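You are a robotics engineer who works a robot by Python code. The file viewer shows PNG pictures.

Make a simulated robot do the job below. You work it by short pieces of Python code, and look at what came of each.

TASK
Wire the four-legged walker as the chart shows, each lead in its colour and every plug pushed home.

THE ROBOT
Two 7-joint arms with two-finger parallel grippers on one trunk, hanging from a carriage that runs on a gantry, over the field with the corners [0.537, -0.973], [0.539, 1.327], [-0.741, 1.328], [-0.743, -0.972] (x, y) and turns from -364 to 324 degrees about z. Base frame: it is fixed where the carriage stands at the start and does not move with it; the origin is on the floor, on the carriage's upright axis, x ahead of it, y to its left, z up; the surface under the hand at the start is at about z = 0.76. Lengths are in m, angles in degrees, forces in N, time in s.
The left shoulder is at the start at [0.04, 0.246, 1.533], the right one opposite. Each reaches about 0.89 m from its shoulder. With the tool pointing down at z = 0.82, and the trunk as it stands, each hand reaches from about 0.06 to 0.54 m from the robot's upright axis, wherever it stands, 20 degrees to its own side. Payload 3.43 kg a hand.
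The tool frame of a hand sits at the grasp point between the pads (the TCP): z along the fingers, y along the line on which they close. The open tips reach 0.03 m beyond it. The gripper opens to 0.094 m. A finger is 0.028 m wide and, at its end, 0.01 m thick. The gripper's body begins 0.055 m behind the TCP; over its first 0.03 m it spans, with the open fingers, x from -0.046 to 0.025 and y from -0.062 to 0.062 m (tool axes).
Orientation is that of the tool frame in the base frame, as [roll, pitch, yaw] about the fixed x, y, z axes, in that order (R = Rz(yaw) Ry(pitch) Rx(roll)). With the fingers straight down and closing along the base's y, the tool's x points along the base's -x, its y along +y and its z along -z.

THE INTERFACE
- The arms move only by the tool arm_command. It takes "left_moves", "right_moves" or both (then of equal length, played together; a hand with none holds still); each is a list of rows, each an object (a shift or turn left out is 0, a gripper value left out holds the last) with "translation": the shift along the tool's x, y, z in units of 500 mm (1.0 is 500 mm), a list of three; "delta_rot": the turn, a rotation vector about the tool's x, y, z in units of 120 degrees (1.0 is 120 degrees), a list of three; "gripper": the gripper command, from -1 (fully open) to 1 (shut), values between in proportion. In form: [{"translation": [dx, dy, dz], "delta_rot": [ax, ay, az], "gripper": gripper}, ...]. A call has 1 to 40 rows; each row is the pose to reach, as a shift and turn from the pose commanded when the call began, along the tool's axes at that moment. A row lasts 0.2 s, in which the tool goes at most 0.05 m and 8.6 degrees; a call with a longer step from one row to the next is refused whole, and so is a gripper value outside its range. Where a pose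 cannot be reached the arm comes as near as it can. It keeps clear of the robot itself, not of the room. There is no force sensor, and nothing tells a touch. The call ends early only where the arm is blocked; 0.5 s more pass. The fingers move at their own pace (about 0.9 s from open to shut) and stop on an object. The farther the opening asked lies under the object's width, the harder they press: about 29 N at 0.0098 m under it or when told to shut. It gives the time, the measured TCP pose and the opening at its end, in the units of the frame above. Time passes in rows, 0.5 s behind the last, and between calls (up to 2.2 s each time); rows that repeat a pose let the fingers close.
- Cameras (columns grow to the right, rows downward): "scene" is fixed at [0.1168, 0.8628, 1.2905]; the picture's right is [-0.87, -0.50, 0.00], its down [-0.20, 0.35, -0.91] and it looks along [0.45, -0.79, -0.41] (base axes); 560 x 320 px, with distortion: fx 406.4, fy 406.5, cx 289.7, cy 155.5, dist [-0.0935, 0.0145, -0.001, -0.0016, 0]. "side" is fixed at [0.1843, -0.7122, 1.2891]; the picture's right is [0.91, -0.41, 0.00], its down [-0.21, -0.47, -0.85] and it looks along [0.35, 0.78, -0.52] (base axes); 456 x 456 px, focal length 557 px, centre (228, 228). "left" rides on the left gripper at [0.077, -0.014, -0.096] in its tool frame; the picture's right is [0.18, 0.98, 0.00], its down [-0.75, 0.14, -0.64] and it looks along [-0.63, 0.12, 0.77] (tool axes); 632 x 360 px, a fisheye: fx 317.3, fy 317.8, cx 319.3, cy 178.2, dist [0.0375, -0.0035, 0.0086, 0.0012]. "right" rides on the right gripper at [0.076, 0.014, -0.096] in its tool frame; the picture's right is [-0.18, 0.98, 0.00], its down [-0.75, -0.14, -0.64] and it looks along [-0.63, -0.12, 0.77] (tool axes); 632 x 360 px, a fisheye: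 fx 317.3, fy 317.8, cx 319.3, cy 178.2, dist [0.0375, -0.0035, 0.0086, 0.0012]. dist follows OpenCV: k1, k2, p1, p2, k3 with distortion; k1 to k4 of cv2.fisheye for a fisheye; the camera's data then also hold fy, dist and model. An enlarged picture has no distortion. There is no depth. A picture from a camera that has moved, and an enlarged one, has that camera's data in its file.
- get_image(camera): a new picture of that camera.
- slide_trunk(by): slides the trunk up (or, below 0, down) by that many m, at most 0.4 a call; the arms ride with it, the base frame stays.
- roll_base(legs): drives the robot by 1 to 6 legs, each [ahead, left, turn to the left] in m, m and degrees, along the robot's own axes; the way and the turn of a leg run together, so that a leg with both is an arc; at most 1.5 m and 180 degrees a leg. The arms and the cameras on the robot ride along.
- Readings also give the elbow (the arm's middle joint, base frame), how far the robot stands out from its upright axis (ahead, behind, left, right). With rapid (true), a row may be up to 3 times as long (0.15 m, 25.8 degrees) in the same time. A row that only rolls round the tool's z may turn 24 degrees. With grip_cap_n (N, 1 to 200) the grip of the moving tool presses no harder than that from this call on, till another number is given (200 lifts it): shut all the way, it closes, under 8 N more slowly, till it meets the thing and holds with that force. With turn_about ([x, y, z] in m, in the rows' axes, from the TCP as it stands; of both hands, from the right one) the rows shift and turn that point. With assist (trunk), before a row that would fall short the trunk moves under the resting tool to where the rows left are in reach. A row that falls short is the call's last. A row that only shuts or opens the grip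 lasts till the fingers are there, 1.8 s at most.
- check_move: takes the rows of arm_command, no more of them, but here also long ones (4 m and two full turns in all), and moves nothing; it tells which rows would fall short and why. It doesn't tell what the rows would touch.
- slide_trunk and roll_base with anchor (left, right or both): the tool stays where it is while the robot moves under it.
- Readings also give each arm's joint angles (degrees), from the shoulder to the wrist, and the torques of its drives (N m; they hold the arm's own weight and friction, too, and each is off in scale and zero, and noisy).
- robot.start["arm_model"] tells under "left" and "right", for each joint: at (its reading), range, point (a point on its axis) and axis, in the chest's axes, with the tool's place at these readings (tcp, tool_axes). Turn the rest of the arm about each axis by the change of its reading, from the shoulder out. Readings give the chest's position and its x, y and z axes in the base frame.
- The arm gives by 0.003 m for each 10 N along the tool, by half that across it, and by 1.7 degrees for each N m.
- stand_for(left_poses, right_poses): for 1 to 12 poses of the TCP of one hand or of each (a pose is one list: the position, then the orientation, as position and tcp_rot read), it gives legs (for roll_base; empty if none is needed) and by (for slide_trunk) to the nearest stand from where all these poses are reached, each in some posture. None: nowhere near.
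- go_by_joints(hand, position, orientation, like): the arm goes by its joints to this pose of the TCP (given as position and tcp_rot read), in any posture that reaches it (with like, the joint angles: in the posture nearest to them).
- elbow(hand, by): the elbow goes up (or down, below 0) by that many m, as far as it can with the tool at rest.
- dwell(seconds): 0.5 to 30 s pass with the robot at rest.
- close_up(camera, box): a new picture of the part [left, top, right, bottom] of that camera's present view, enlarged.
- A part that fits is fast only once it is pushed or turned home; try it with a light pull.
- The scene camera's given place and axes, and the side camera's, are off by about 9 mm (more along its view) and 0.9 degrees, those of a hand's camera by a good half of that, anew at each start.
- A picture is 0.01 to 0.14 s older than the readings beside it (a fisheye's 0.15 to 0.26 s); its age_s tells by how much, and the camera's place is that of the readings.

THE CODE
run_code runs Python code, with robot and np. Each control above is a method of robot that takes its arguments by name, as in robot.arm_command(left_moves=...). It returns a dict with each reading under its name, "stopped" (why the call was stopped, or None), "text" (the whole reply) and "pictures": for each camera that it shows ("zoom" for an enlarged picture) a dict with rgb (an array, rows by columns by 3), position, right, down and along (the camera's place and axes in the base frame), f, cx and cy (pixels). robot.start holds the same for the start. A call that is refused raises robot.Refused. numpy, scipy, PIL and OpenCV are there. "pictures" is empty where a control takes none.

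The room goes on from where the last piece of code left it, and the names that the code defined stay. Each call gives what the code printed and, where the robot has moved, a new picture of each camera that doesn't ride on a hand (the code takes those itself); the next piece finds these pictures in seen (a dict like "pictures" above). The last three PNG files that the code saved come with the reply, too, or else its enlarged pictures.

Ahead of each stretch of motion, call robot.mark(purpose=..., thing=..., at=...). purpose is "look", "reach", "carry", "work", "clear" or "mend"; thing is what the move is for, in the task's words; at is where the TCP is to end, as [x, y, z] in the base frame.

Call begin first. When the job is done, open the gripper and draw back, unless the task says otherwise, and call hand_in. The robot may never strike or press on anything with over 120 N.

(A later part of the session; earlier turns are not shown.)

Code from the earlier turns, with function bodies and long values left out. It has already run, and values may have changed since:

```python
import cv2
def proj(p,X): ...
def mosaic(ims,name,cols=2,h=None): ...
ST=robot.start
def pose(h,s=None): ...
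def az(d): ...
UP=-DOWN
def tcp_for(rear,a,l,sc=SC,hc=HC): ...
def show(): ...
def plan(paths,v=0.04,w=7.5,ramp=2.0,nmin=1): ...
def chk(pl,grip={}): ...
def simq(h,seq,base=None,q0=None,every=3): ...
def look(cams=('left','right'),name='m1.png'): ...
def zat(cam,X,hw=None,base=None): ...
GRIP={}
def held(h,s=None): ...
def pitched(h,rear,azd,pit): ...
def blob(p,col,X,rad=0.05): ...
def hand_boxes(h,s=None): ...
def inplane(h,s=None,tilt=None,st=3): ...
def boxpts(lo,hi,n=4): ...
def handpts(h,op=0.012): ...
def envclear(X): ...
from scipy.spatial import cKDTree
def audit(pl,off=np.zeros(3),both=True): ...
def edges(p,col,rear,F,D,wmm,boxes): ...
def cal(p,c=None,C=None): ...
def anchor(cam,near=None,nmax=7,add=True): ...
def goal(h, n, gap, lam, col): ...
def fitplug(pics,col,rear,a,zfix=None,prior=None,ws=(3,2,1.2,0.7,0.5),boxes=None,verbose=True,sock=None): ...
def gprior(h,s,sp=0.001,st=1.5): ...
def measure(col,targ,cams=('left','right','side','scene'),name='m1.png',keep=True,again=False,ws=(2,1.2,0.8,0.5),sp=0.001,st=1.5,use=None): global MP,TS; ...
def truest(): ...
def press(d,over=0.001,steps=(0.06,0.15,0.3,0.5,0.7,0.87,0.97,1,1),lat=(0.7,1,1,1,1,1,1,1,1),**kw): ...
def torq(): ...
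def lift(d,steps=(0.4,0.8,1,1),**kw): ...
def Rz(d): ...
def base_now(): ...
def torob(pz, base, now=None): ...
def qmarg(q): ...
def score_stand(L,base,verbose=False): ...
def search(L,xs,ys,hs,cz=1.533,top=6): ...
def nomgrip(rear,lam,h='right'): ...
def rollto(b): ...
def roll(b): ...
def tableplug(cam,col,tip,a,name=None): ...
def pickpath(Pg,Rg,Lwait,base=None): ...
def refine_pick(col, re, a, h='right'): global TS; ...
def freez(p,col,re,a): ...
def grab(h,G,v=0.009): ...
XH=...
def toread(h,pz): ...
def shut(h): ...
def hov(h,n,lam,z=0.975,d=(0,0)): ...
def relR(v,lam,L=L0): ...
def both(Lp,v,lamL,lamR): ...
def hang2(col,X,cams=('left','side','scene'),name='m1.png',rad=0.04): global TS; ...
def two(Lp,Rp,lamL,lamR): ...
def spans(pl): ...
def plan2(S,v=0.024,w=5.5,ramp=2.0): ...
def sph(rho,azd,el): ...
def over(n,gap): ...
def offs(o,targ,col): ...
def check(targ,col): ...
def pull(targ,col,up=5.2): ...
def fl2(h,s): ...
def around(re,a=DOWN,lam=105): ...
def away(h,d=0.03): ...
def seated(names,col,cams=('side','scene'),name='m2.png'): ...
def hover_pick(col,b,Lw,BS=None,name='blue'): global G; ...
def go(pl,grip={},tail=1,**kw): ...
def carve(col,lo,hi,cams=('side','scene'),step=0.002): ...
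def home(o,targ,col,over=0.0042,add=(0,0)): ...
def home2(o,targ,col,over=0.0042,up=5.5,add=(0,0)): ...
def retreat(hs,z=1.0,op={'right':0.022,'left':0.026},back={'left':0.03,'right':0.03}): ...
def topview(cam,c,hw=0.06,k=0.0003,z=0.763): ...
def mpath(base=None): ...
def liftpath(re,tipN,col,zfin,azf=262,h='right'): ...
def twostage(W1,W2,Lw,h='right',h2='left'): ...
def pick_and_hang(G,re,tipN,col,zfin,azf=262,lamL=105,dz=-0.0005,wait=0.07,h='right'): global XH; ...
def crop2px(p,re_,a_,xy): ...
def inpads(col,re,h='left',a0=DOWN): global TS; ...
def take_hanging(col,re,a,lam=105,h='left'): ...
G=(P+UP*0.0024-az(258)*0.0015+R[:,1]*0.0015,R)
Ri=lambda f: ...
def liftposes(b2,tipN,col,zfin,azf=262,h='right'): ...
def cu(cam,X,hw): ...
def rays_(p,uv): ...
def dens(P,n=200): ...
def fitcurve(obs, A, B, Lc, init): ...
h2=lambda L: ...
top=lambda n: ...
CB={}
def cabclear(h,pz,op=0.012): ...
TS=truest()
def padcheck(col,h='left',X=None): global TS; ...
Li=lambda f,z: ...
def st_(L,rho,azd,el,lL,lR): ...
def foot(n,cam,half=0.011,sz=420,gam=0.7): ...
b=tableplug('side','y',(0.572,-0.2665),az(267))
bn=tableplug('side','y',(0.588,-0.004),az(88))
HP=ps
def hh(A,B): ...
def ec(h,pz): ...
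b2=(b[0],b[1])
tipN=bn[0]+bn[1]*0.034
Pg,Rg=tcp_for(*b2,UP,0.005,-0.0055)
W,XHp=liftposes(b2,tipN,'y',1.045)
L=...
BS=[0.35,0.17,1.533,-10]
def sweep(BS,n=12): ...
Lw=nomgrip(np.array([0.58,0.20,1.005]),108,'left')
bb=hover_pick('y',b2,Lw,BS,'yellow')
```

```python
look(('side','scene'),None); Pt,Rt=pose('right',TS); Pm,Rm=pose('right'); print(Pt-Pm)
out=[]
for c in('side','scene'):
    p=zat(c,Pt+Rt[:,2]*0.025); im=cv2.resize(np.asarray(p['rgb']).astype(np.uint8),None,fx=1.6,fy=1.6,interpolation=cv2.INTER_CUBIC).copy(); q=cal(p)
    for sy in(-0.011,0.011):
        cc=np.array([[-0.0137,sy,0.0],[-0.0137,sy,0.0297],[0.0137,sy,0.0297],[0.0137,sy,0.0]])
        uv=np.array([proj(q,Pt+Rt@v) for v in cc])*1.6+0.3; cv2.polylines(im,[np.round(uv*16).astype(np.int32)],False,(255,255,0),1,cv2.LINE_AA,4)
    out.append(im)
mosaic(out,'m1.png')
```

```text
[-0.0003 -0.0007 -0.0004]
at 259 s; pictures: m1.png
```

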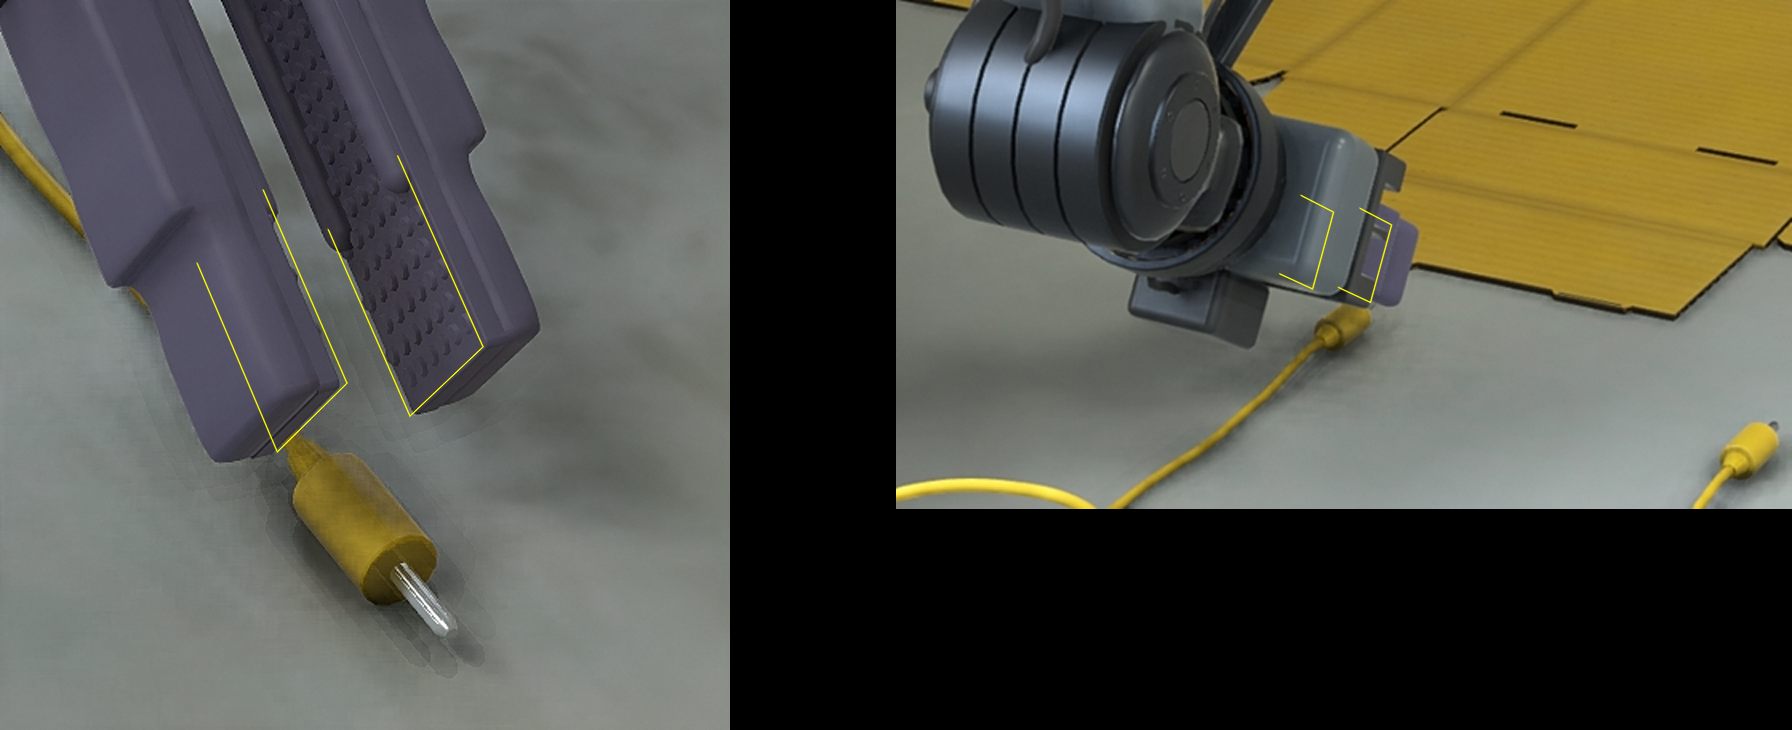

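```python
ok=pick_and_hang(G,bb[0],tipN,'y',1.04,azf=262,lamL=105,dz=-0.0001); print(ok); show()
if ok: re,a,r1,a1=hang2('y',XH-[0,0,0.009])
```

```text
right miss mm [ 0.  -0.9 -0.4] deg [-0.23 -0.1   0.25] open 0.0113
env mm {'lf': 83, 'lb': 97, 'lw': 113, 'lc': 82, 'rf': 5, 'rb': 21, 'rw': 37, 'rc': 125} hands 81 span 
right miss mm [ 0.2  0.3 -0.2] deg [ 0.1  -0.01 -0.1 ] open 0.0113
left miss mm [ 1.2  0.  -1.5] deg [0.07 0.11 0.25] open 0.0258
True
left [0.5659 0.0756 0.9213] [-179.9, 29.9, 105.3] open 0.0258 q [22.2, 24.3, -93.1, 95.0, -7.2, -43.1, 39.1]
right [ 0.5797 -0.0626  1.0538] [-180.0, 30.1, -98.1] open 0.0113 q [4.2, 59.4, -40.8, 120.1, -57.8, -17.7, 25.7]
t 266.6 base [0.3504, 0.1693, -9.6] chest [0.3485, 0.1709, 1.5347]
left no rings
blob [ 0.5812 -0.008   0.8894] [2.8 2.8]
fit y rear [ 0.5801 -0.0141  0.8948] a [ 0.0394  0.0914 -0.995 ] n [47, 56, 33] medres 0.69 sd [0.03 0.07 0.05] [0.2 0.6]
fit y rear [ 0.5795 -0.0121  0.8955] a [ 0.0563  0.0293 -0.998 ] n [47] medres 0.28 sd [0.24 0.75 0.34] [0.3 1.1]
at 267 s; pictures: scene, side, m1.png
```

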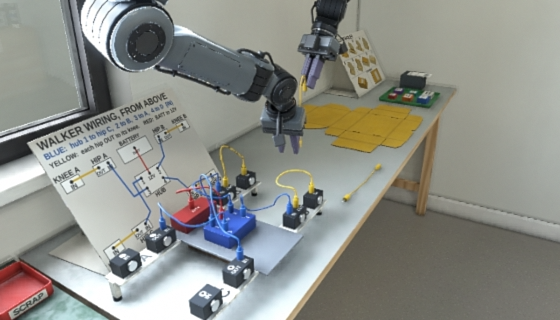

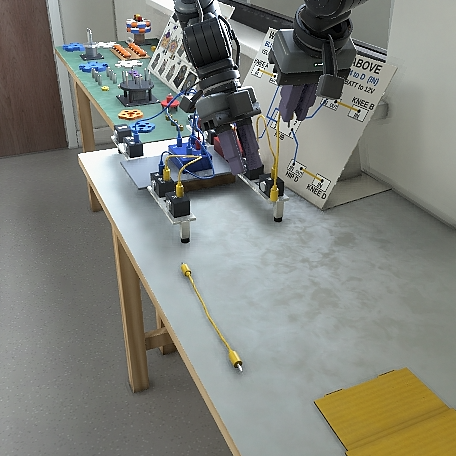

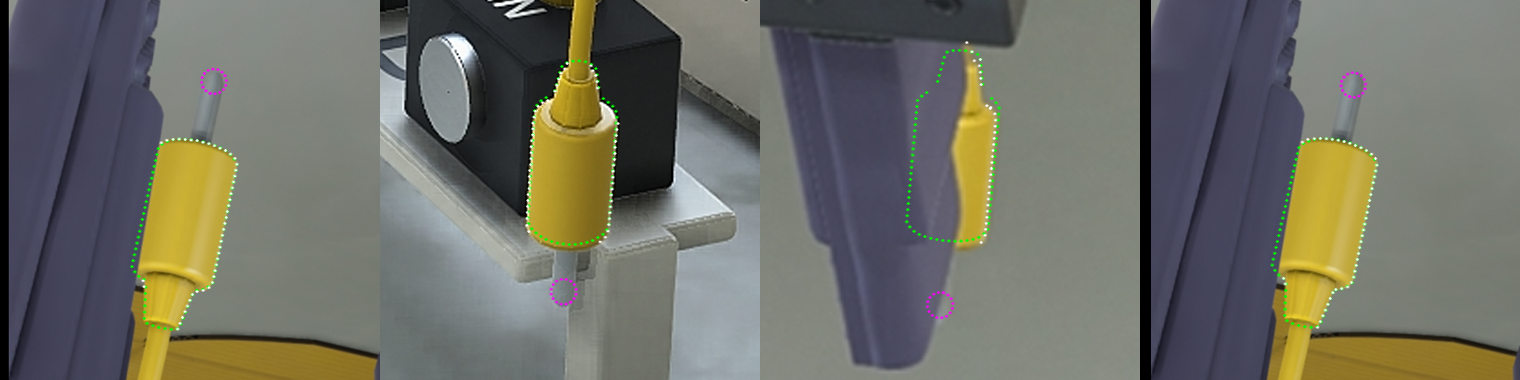

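```python
aa=np.array([0.04,0.035,-1]); aa/=np.linalg.norm(aa); rr=np.array([0.5799,-0.014,0.8949])
robot.mark(purpose='reach',thing='yellow lead',at=nomgrip(rr,105,'left')[0].tolist())
Gh=toread('left',tcp_for(rr,aa,az(105),0.0048,-0.009))
pl=plan({'left':[(Gh[0]+az(105)*0.035,Gh[1]),Gh]},v=0.025,ramp=2.5); audit(pl,both=False)
if go(pl):
    Pt,Rt=pose('left'); GRIP['left']=(Rt.T@(rr-Pt),Rt.T@aa)
    g,ga,fc,hc=padcheck('y','left',rr)
    if 0.0155<fc<0.0192 and 0.006<hc<0.0125 and abs(g[1])<0.005:
        shut('left'); GRIP['left']=(g*[1,0,1],ga*[1,0,1]/np.linalg.norm(ga*[1,0,1])); show()
```

```text
env mm {'lf': 81, 'lb': 92, 'lw': 99, 'lc': 69, 'rf': 243, 'rb': 257, 'rw': 276, 'rc': 312} hands 47 span 
left miss mm [ 0.  -0.1  1.5] deg [0.02 0.05 0.26] open 0.0258
fit y rear [ 0.5792 -0.0128  0.8948] a [ 0.0426  0.0935 -0.9947] n [75] medres 0.51 sd [0.14 0.36 0.23] [0.4 1.3]
[-7.  -0.2 20. ] 33.2 front 19.4 depth 10.9
at 268 s; pictures: scene, side, m1.png
```

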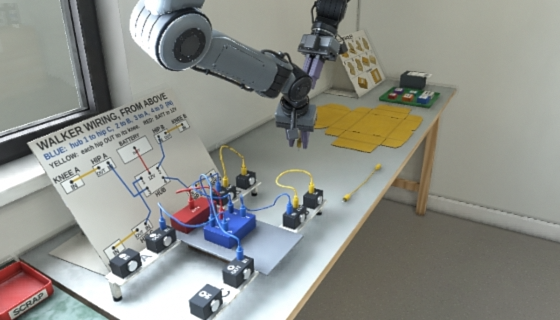

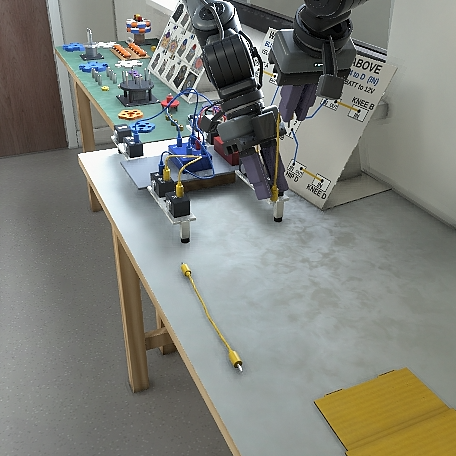

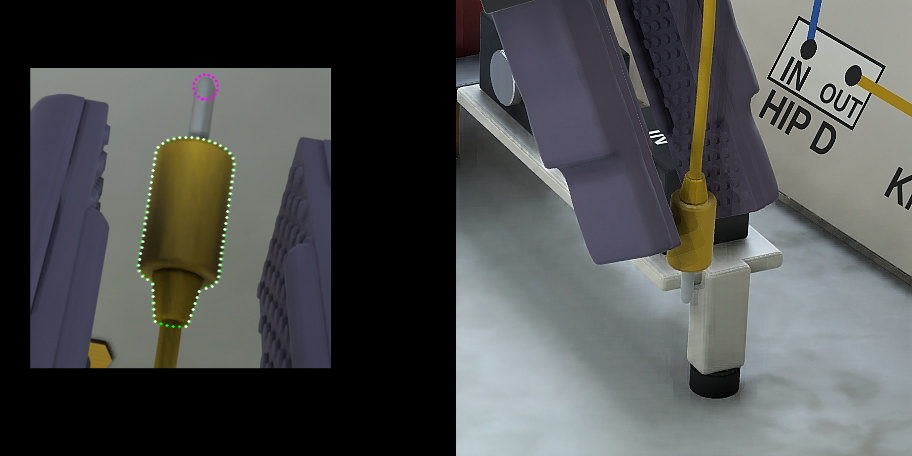

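```python
P,R=pose('left'); d=np.array([0,0,0.0013])+az(105)*0.0005
robot_ok=go({'left':[(P+d,R),(P+d,R)]},{'left':[None,1.0]},tail=0)
g2=g-R.T@d; GRIP['left']=(g2*[1,0,1],ga*[1,0,1]/np.linalg.norm(ga*[1,0,1])); show()
g,ga,fc,hc=padcheck('y','left')
for lamR,lamL in((172,66),(175,60)):
    E=[two(over('AK',0.11)+[-0.01,0.05,0],over('Aout',0.11)+[-0.02,0.03,0],lamL+8,lamR),two(over('AK',0.006),over('Aout',0.006),lamL,lamR),two(over('AK',-0.018),over('Aout',-0.018),lamL,lamR)]
    L=[(h,e[k]) for e in E for k,h in enumerate(('left','right'))]
    print(lamR,lamL); _=search(L,[0.38,0.44,0.50],[0.52,0.6,0.68],[-15,-28,-40],top=8)
```

```text
left miss mm [-0.2 -1.7  0.1] deg [0. 0. 0.] open 0.011
left [0.5763 0.0027 0.9097] [176.8, 28.7, 103.8] open 0.011 q [23.0, 11.3, -92.5, 82.0, -7.7, -45.3, 38.4]
right [ 0.5797 -0.0627  1.0536] [-180.0, 30.1, -98.1] open 0.0113 q [4.2, 59.4, -40.8, 120.0, -57.7, -17.7, 25.6]
t 269.3 base [0.3504, 0.1693, -9.6] chest [0.3485, 0.1709, 1.5348]
fit y rear [ 0.5787 -0.0127  0.8937] a [ 0.0437  0.1078 -0.9932] n [30] medres 0.68 sd [0.32 0.68 0.46] [0.6 1.6]
[-5.7 -0.5 20.1] 34.0 front 18.8 depth 12.0
172 66
[(32, 0.38, 0.68, -28), (28, 0.38, 0.68, -40), (28, 0.38, 0.6, -28), (27, 0.44, 0.68, -40), (26, 0.44, 0.68, -28), (26, 0.44, 0.6, -28), (26, 0.38, 0.6, -15), (25, 0.5, 0.68, -40)]
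175 60
[(31, 0.38, 0.68, -28), (31, 0.38, 0.6, -15), (29, 0.38, 0.68, -40), (29, 0.38, 0.6, -28), (28, 0.44, 0.68, -40), (27, 0.44, 0.6, -28), (26, 0.44, 0.68, -28), (25, 0.44, 0.6, -15)]
at 269 s; pictures: scene, side, m1.png
```

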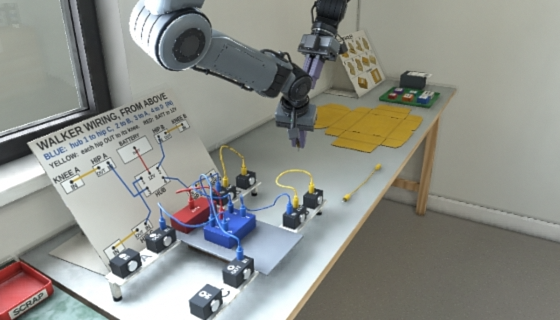

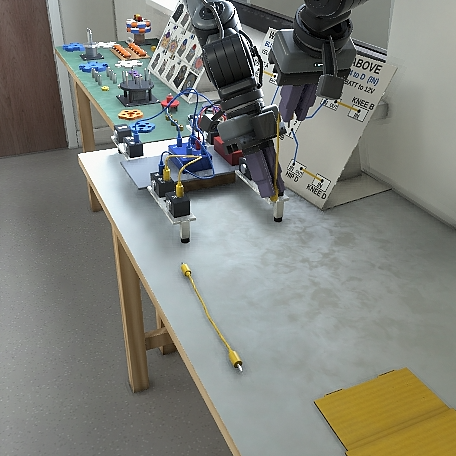

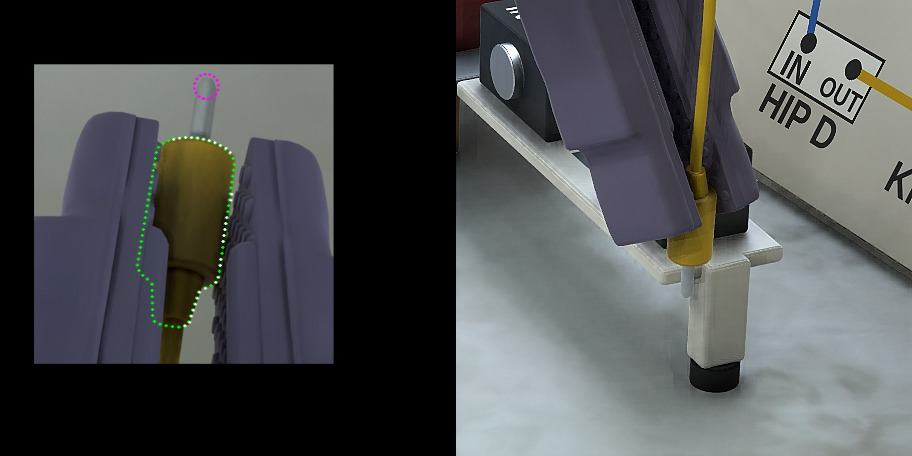

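```python
GRIP['left']=(np.array([-0.0066,0,0.0206]),np.array([np.sin(np.radians(33.3)),0,np.cos(np.radians(33.3))]))
BS=[0.38,0.63,1.533,-21]; lamR=172; lamL=64
F=two(over('AK',0.135)+[-0.02,0.055,0],over('Aout',0.135)+[-0.02,0.03,0],74,182)
Fp=tuple(torob(f,BS) for f in F)
Lf=Fp[0][0]+Fp[0][1]@GRIP['left'][0]; Rf=Fp[1][0]+Fp[1][1]@GRIP['right'][0]; L0=held('left')[0]; print(Lf,Rf,np.degrees(np.arctan2(*(Rf-Lf)[1::-1])))
S=[st_(Li(0.22,0.925),0.143,269,58,103,259),st_(Li(0.52,0.962),0.14,271,32,99,246),st_(Li(0.82,0.993),0.128,276,10,92,221),Fp]
pl=plan2(S); spans(pl); audit(pl); chk(pl)
qL=simq('left',pl['left']); qR=simq('right',pl['right'])
E=[F,two(over('AK',0.07)+[-0.005,0.042,0],over('Aout',0.07)+[-0.003,0.031,0],68,175),two(over('AK',0.028)+[0,0.030,0],over('Aout',0.028)+[0,0.028,0],lamL,lamR),two(over('AK',0.013)+[0,0.012,0],over('Aout',0.013)+[0,0.012,0],lamL,lamR),two(over('AK',0.007),over('Aout',0.007),lamL,lamR)]
simq('left',[e[0] for e in E],BS,qL,1); simq('right',[e[1] for e in E],BS,qR,1)
for e in E: print(cabclear('right',e[1]),cabclear('left',e[0]),ec('left',e[0]),ec('right',e[1]),hh(*e))
```

```text
[0.6166 0.1591 1.0061] [0.6357 0.062  1.0061] -78.88762899807804
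[[0.001, -0.036, 0.143], [-0.001, -0.073, 0.123], [0.0, -0.106, 0.091], [0.004, -0.126, 0.062], [0.009, -0.129, 0.038], [0.014, -0.125, 0.021], [0.016, -0.117, 0.009], [0.018, -0.105, 0.002], [0.019, -0.097, -0.0]]
env mm {'lf': 95, 'lb': 107, 'lw': 118, 'lc': 77, 'rf': 140, 'rb': 207, 'rw': 217, 'rc': 187} hands 48 span (98, 146)
17 rows: every row is in reach
0 [ 22.  12. -90.  83.  -8. -45.  36.] 35 0.0
3 [ 20.  25. -84.  97. -14. -40.  34.] 47 0.0
6 [ 21.  33. -80. 106. -23. -40.  36.] 38 0.0
9 [ 23.  39. -78. 111. -30. -36.  38.] 33 0.0
12 [ 26.  43. -79. 114. -34. -32.  38.] 30 0.0
15 [ 29.  46. -80. 114. -36. -28.  38.] 30 0.0
16 [ 29.  46. -80. 114. -36. -28.  38.] 30 0.0
0 [ 10.  62. -48. 120. -53. -16.  27.] 24 0.0
3 [ 18.  67. -60. 122. -45. -16.  33.] 22 0.0
6 [ 17.  65. -65. 123. -34. -24.  42.] 21 0.0
9 [ 14.  59. -67. 123. -23. -38.  49.] 21 0.0
12 [ 10.  51. -70. 122.  -8. -52.  50.] 22 0.0
15 [ 10.  41. -79. 119.  20. -63.  40.] 25 0.0
16 [ 10.  40. -80. 119.  23. -64.  39.] 25 0.0
0 [ 29.  46. -81. 114. -35. -28.  38.] 30 0.0
1 [ 30.  39. -83.  98. -34. -19.  28.] 46 0.0
2 [ 31.  33. -85.  87. -34. -14.  22.] 50 0.0
3 [ 31.  29. -86.  81. -33. -13.  21.] 51 0.0
4 [ 31.  26. -86.  79. -33. -13.  20.] 49 0.0
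0 [ 10.  40. -80. 119.  23. -64.  39.] 25 0.0
1 [  9.  32. -80. 104.  27. -59.  43.] 40 0.0
2 [  8.  28. -80.  95.  26. -54.  46.] 49 0.0
3 [  7.  29. -78.  93.  23. -51.  48.] 51 0.0
4 [  7.  30. -77.  92.  21. -49.  49.] 52 0.0
{} {} {'f': 152, 'b': 176, 'w': 166, 'c': 206} {'f': 131, 'b': 195, 'w': 215, 'c': 179} 51
{'f-H3': 18} {} {'f': 86, 'b': 100, 'w': 134, 'c': 175} {'f': 70, 'b': 136, 'w': 159, 'c': 129} 32
{'f-H3': 10} {} {'f': 43, 'b': 61, 'w': 109, 'c': 153} {'f': 40, 'b': 100, 'w': 126, 'c': 100} 25
{'f-H3': 0, 'b-H3': 22} {} {'f': 27, 'b': 39, 'w': 83, 'c': 131} {'f': 19, 'b': 79, 'w': 104, 'c': 80} 24
{'f-H3': 2, 'b-H3': 18, 'b-H1': 20} {} {'f': 21, 'b': 38, 'w': 81, 'c': 119} {'f': 6, 'b': 68, 'w': 92, 'c': 69} 24
at 269 s; pictures: scene, side
```

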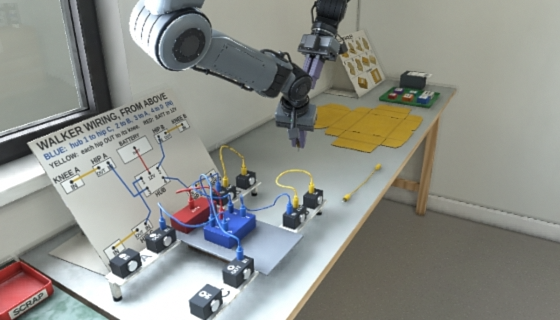

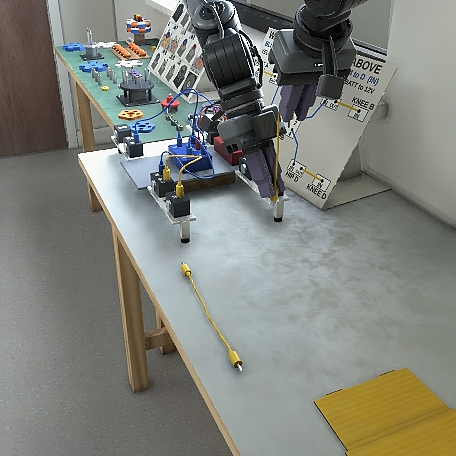

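```python
robot.mark(purpose='carry',thing='yellow lead to hip A OUT and knee A',at=E[-1][1][0].tolist())
print(go(pl,tail=0)); show(); torq(); sweep(BS)
look(('side','scene','left','right'),'a.png')
```

```text
left miss mm [ 1.9  0.4 -0.5] deg [ 0.01  0.08 -0.19] open 0.0105
right miss mm [-0.4  0.5  0.9] deg [-0.04 -0.21  0.11] open 0.0113
True
left [0.6199 0.1763 1.0192] [-179.9, 33.3, 85.0] open 0.0105 q [34.1, 46.4, -86.6, 114.8, -32.8, -27.1, 39.9]
right [0.6145 0.0577 1.021 ] [-179.9, 30.2, -166.7] open 0.0113 q [-7.2, 33.1, -62.9, 119.0, 28.9, -61.2, 17.4]
t 273.1 base [0.3552, 0.1702, -10.0] chest [0.3499, 0.1701, 1.5327]
left [10.5, 2.48, 6.42, 6.06, 0.56, 0.55, -0.01]
right [4.14, 1.13, 1.75, 9.12, 0.14, 0.5, 0.11]
{'lf': 123, 'lb': 175, 'lw': 164, 'lc': 156, 'rf': 129, 'rb': 192, 'rw': 208, 'rc': 176}
at 273 s; pictures: scene, side, a.png
```

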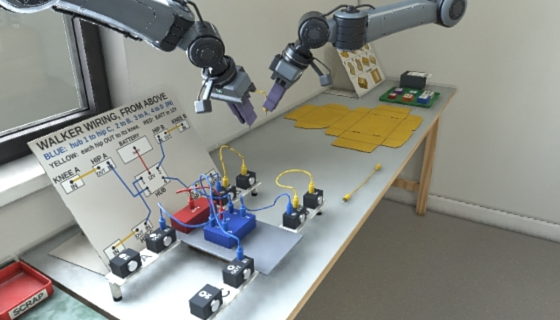

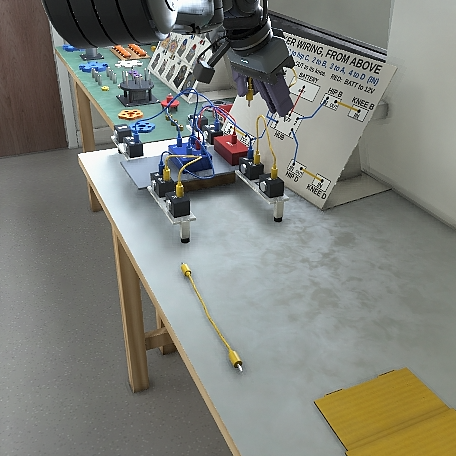

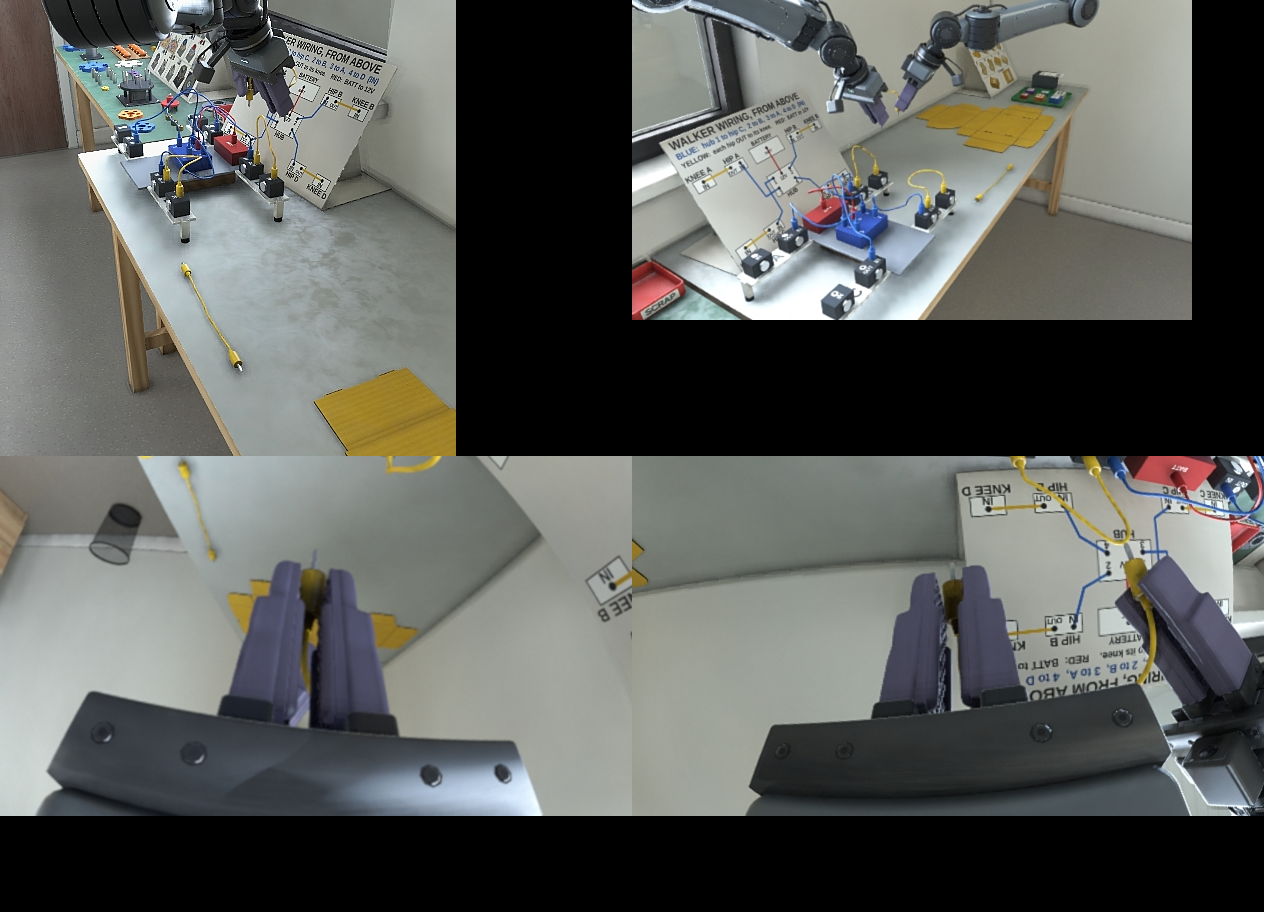

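```python
TS=truest(); X,aX=held('left',TS); bx=hand_boxes('left',TS)+hand_boxes('right',TS)
ps=[p for p in (zat(c,X+aX*0.015) for c in('left','right','side','scene')) if p is not None]
r_,a_,ims,_=fitplug(ps,'y',X,aX,ws=(4,3,2,1.2,0.8),boxes=bx)
Pt,Rt=pose('left',TS); g=Rt.T@(r_-Pt); ga=Rt.T@a_; print((g*1000).round(1),np.degrees(np.arctan2(ga[0],ga[2])).round(1),np.degrees(ga[1]).round(1),'front',round((np.array([0.0137,0,0.0297])-g)@ga*1000,1),'depth',round((g-[-0.0137,0,0.0297])@np.array([ga[2],0,-ga[0]])*1000,1))
mosaic(ims,'m1.png',cols=4)
```

```text
fit y rear [0.6173 0.1598 1.0054] a [ 0.0458  0.0549 -0.9974] n [11, 39, 48, 0] medres 1.07 sd [0.09 0.1  0.07] [0.6 0.7]
[-6.3  2.7 20.9] 36.5 2.5 front 18.8 depth 11.2
at 273 s; pictures: m1.png
```

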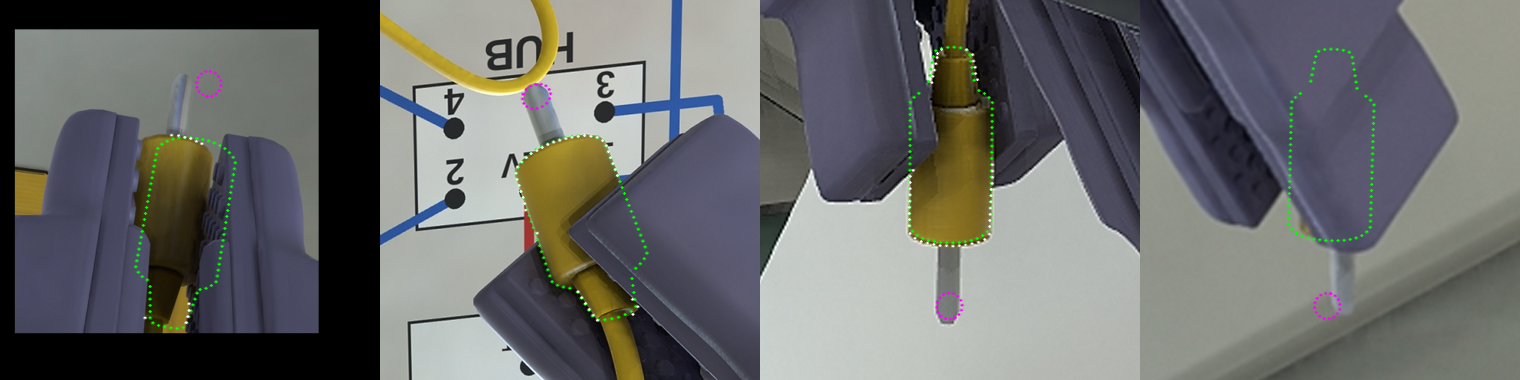

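```python
t_=np.radians(35.5); GRIP['left']=(np.array([-0.0064,0,0.0208]),np.array([np.sin(t_),0,np.cos(t_)]))
roll(BS); print(held('left'),held('right'),ST['left_elbow'] if 'left_elbow' in ST else [k for k in ST if 'elbow' in k])
E=[two(over('AK',0.07)+[-0.005,0.042,0],over('Aout',0.07)+[-0.003,0.031,0],68,175),two(over('AK',0.028)+[0,0.030,0],over('Aout',0.028)+[0,0.028,0],lamL,lamR),two(over('AK',0.013)+[0,0.012,0],over('Aout',0.013)+[0,0.012,0],lamL,lamR),two(over('AK',0.007),over('Aout',0.007),lamL,lamR)]
pl=plan2(E,v=0.018); audit(pl); chk(pl)
look(('side','scene','left','right'),'a.png')
```

```text
rolled [  0.381   0.632   1.533 -21.081]
(array([0.6396, 0.57  , 1.007 ]), array([ 0.0093,  0.0373, -0.9993])) (array([0.6392, 0.4707, 1.0066]), array([ 0.007 , -0.0013, -1.    ])) [0.721, 1.0013, 1.3231]
env mm {'lf': 21, 'lb': 36, 'lw': 79, 'lc': 117, 'rf': 6, 'rb': 68, 'rw': 92, 'rc': 69} hands 27 span (73, 98)
11 rows: every row is in reach
at 276 s; pictures: scene, side, a.png
```

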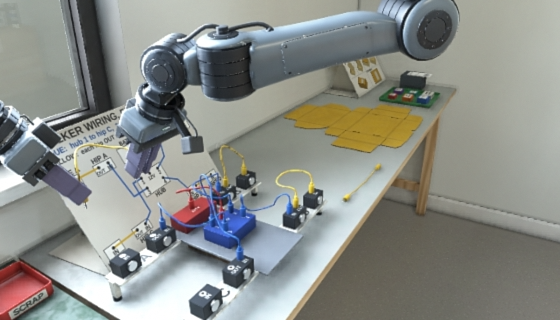

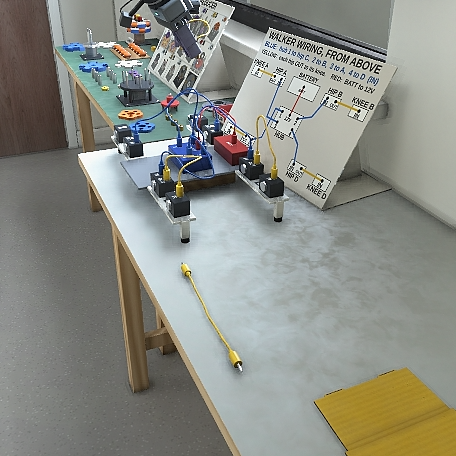

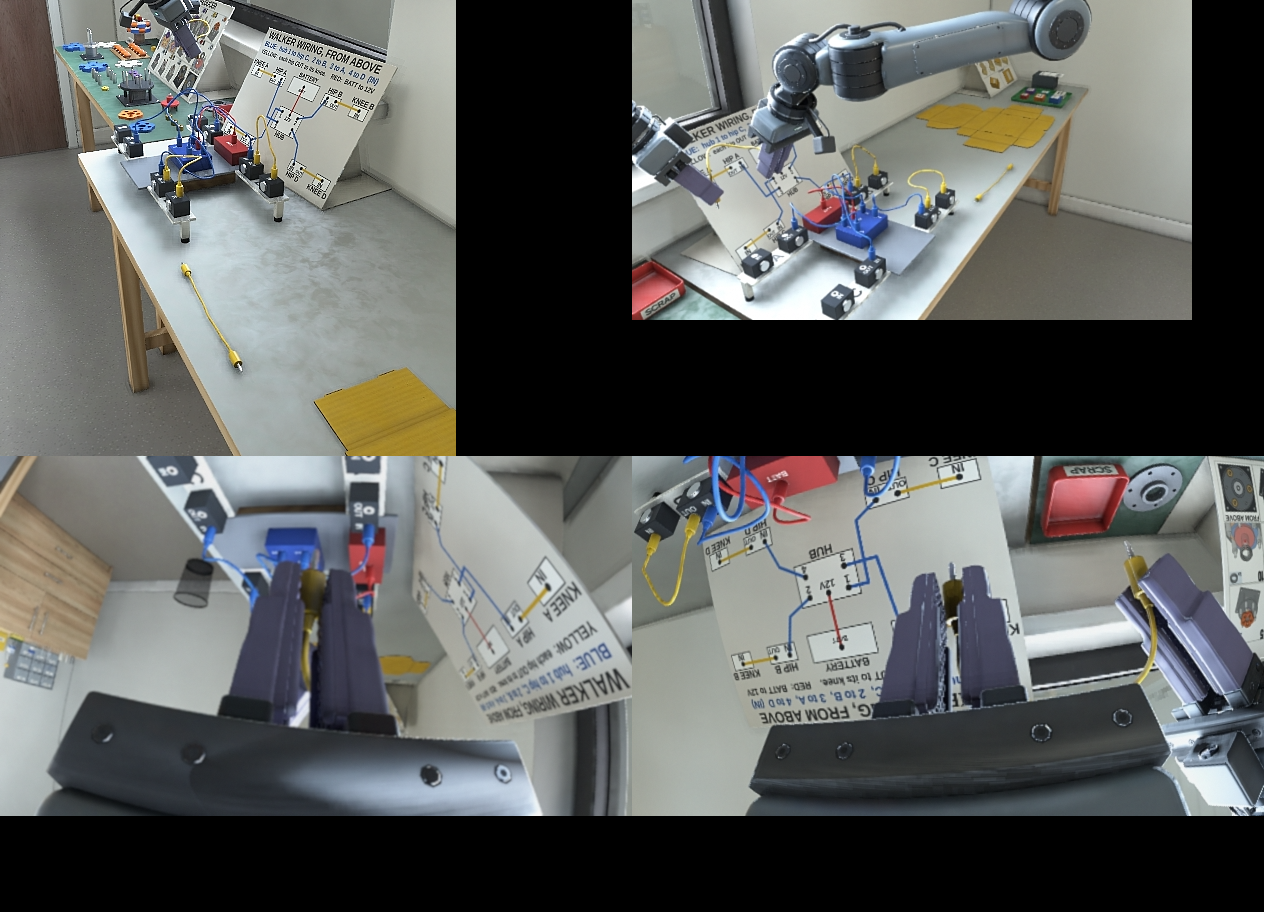

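```python
print(go(pl)); T={'left':'AK','right':'Aout'}; print(ST['left_elbow'])
o=measure('y',T,sp=0.0015,st=2,ws=(3,2,1.2,0.8,0.5))
look(('side','scene','left','right'),'a.png')
```

```text
left miss mm [-0.1 -0.8 -1.6] deg [-0.09  0.04 -0.  ] open 0.0105
right miss mm [ 0.5 -0.   0.7] deg [ 0.11  0.19 -0.05] open 0.0113
True
[0.7106, 0.901, 1.2662]
left ['AK', 'CK', 'Cout'] rot [-0.04 -0.03 -0.07] shift [ 2.23  0.1  -1.4 ] res px 0.3
right ['Aout', 'AK'] rot [-0.02 -0.01 -0.04] shift [-1.49 -0.29  1.14] res px 0.1
fit y rear [0.661  0.5107 0.8741] a [-0.0118 -0.0282 -0.9995] n [25, 49, 0, 13] medres 0.58 sd [0.05 0.03 0.04] [0.5 0.3]
left grip [-6.35 -0.35 21.71] tilt 33.8 0.1
   AK tip off mm [-0.11 -1.85  4.83] front gap 18.82 tilt [-0.7 -1.6]
fit y rear [0.6614 0.4369 0.8765] a [-0.0241 -0.0022 -0.9997] n [0, 33, 23, 0] medres 0.98 sd [0.16 0.06 0.09] [1.3 0.5]
right grip [-11.7    0.17  23.84] tilt 31.2 -0.4
   Aout tip off mm [-0.11 -0.87  7.32] front gap 21.31 tilt [-1.4 -0.1]
at 280 s; pictures: scene, side, m1.png, a.png
```

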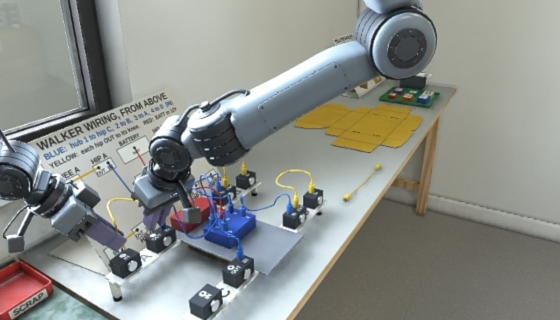

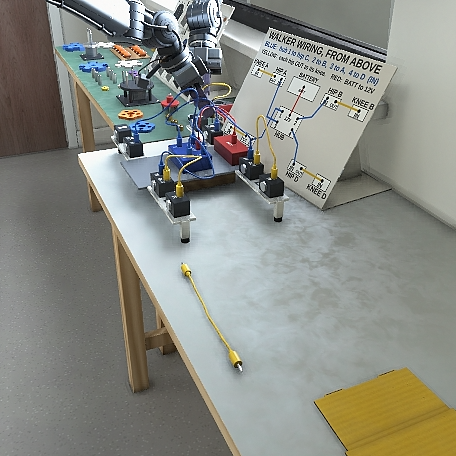

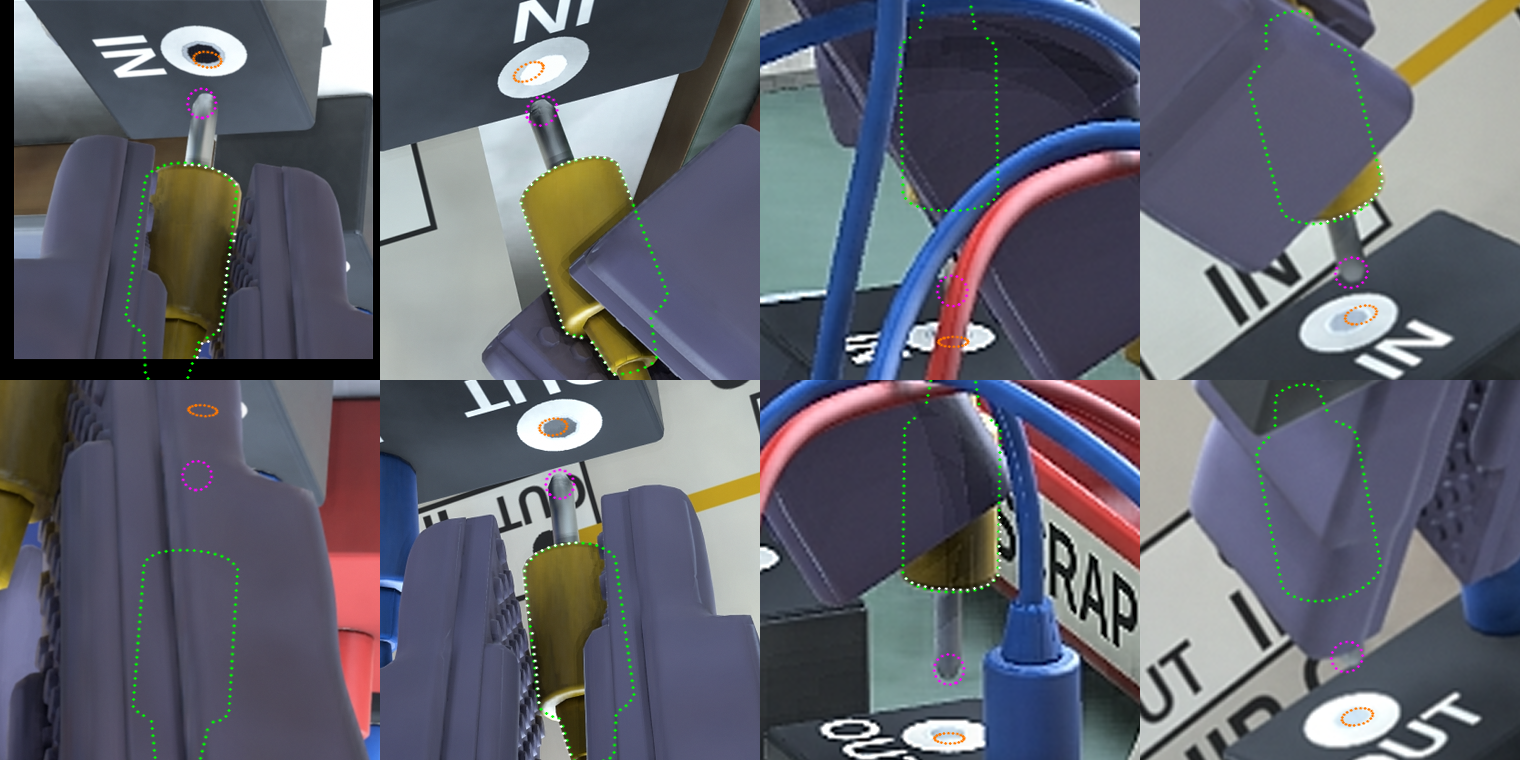

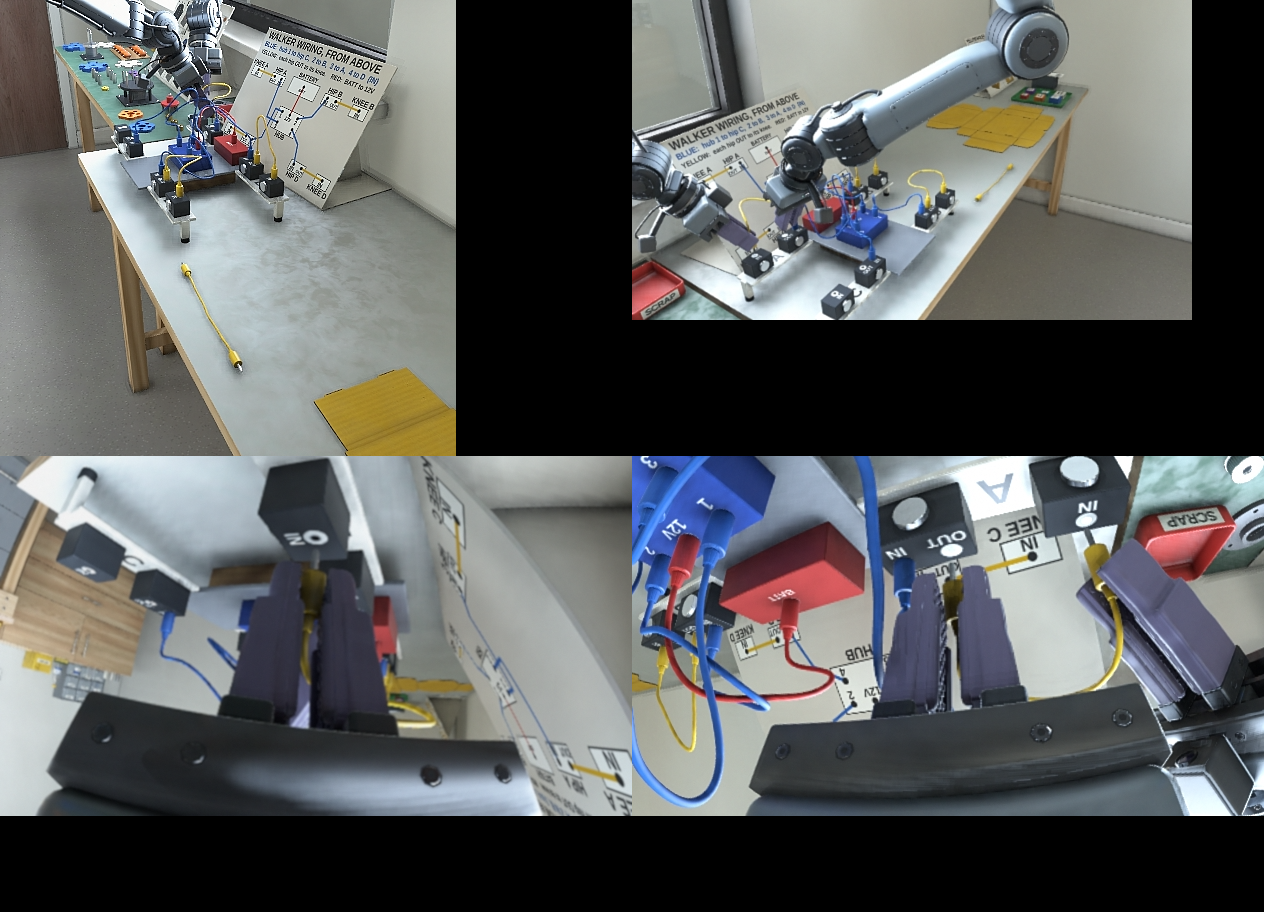

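```python
o=measure('y',T,sp=0.001,st=1.5,ws=(2,1.2,0.8,0.5),name=None)
o2=home2(o,T,'y')
```

```text
left ['AK', 'CK', 'Cout'] rot [-0.04 -0.03 -0.07] shift [ 2.23  0.11 -1.39] res px 0.3
right ['Aout', 'AK'] rot [-0.02 -0.01 -0.04] shift [-1.5  -0.29  1.14] res px 0.1
fit y rear [0.6611 0.5107 0.8741] a [-0.0114 -0.028  -0.9995] n [26, 50, 0, 13] medres 0.62 sd [0.05 0.03 0.04] [0.4 0.2]
left grip [-6.34 -0.33 21.71] tilt 33.8 0.2
   AK tip off mm [-0.07 -1.84  4.83] front gap 18.82 tilt [-0.7 -1.6]
fit y rear [0.6616 0.4369 0.8765] a [-0.0338 -0.     -0.9994] n [0, 33, 23, 0] medres 0.93 sd [0.14 0.05 0.09] [1.1 0.5]
right grip [-11.82   0.16  23.94] tilt 31.8 -0.3
   Aout tip off mm [-0.3  -0.83  7.3 ] front gap 21.3 tilt [-1.9 -0. ]
{'left': array([-0.02, -1.72, 18.82]), 'right': array([-0.15, -0.83, 21.3 ])}
left miss mm [2.4 1.2 3.1] deg [-0.29  0.32 -0.12] open 0.0105
right miss mm [ 1.3 -0.   4.2] deg [ 0.01 -0.51 -0.05] open 0.0113
left [10.38, 0.06, 5.03, 1.61, 0.73, -0.61, -0.18]
right [2.73, -0.4, 1.04, 3.54, -0.03, -0.17, -0.02]
left ['CK', 'Cout'] rot [0.03 0.12 0.04] shift [ 0.46 -1.15 -0.86] res px 0.1
right no rings
fit y rear [0.6601 0.5125 0.8554] a [-0.0021 -0.0071 -1.    ] n [26, 49, 0, 12] medres 0.69 sd [0.05 0.03 0.04] [0.5 0.3]
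   AK tip off mm [ -0.72   0.61 -13.81] front gap 0.19 tilt [-0.1 -0.4]
fit y rear [0.6621 0.4387 0.8547] a [-0.0495  0.0132 -0.9987] n [0, 35, 14, 0] medres 0.46 sd [0.25 0.08 0.14] [1.2 0.5]
   Aout tip off mm [ -0.31   1.52 -14.51] front gap -0.52 tilt [-2.8  0.8]
left in hand [-6.46 -0.3  21.08] gap by hand -0.38
right in hand [-11.39   0.13  23.05] gap by hand -1.09
left miss mm [-0.4 -0.3 -5.3] deg [ 0.4  -0.55  0.23] open 0.0105
right miss mm [ 0.1 -0.2 -5.2] deg [0.18 0.68 0.25] open 0.0113
left [12.86, -1.22, 6.98, 6.5, 0.44, 1.2, -0.02]
right [6.05, -0.82, 2.9, 8.08, 0.97, 0.48, 0.02]
left ['CK', 'Cout'] rot [-0.22  0.13  0.01] shift [ 1.89 -0.8   0.13] res px 0.3
right no rings
fit y rear [0.6595 0.5126 0.856 ] a [ 0.005   0.0008 -1.    ] n [23, 50, 0, 11] medres 0.79 sd [0.06 0.03 0.04] [0.5 0.3]
   AK tip off mm [ -1.11   1.04 -13.21] front gap 0.79 tilt [0.3 0. ]
fit y rear [0.6625 0.4389 0.8546] a [-0.0355  0.0107 -0.9993] n [0, 37, 15, 0] medres 0.64 sd [0.26 0.08 0.15] [1.3 0.5]
   Aout tip off mm [  0.62   1.61 -14.56] front gap -0.57 tilt [-2.   0.6]
left in hand [-6.47 -0.26 21.01] gap by hand 0.15
right in hand [-11.75   0.03  23.91] gap by hand -0.55
at 283 s; pictures: scene, side, m1.png
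```

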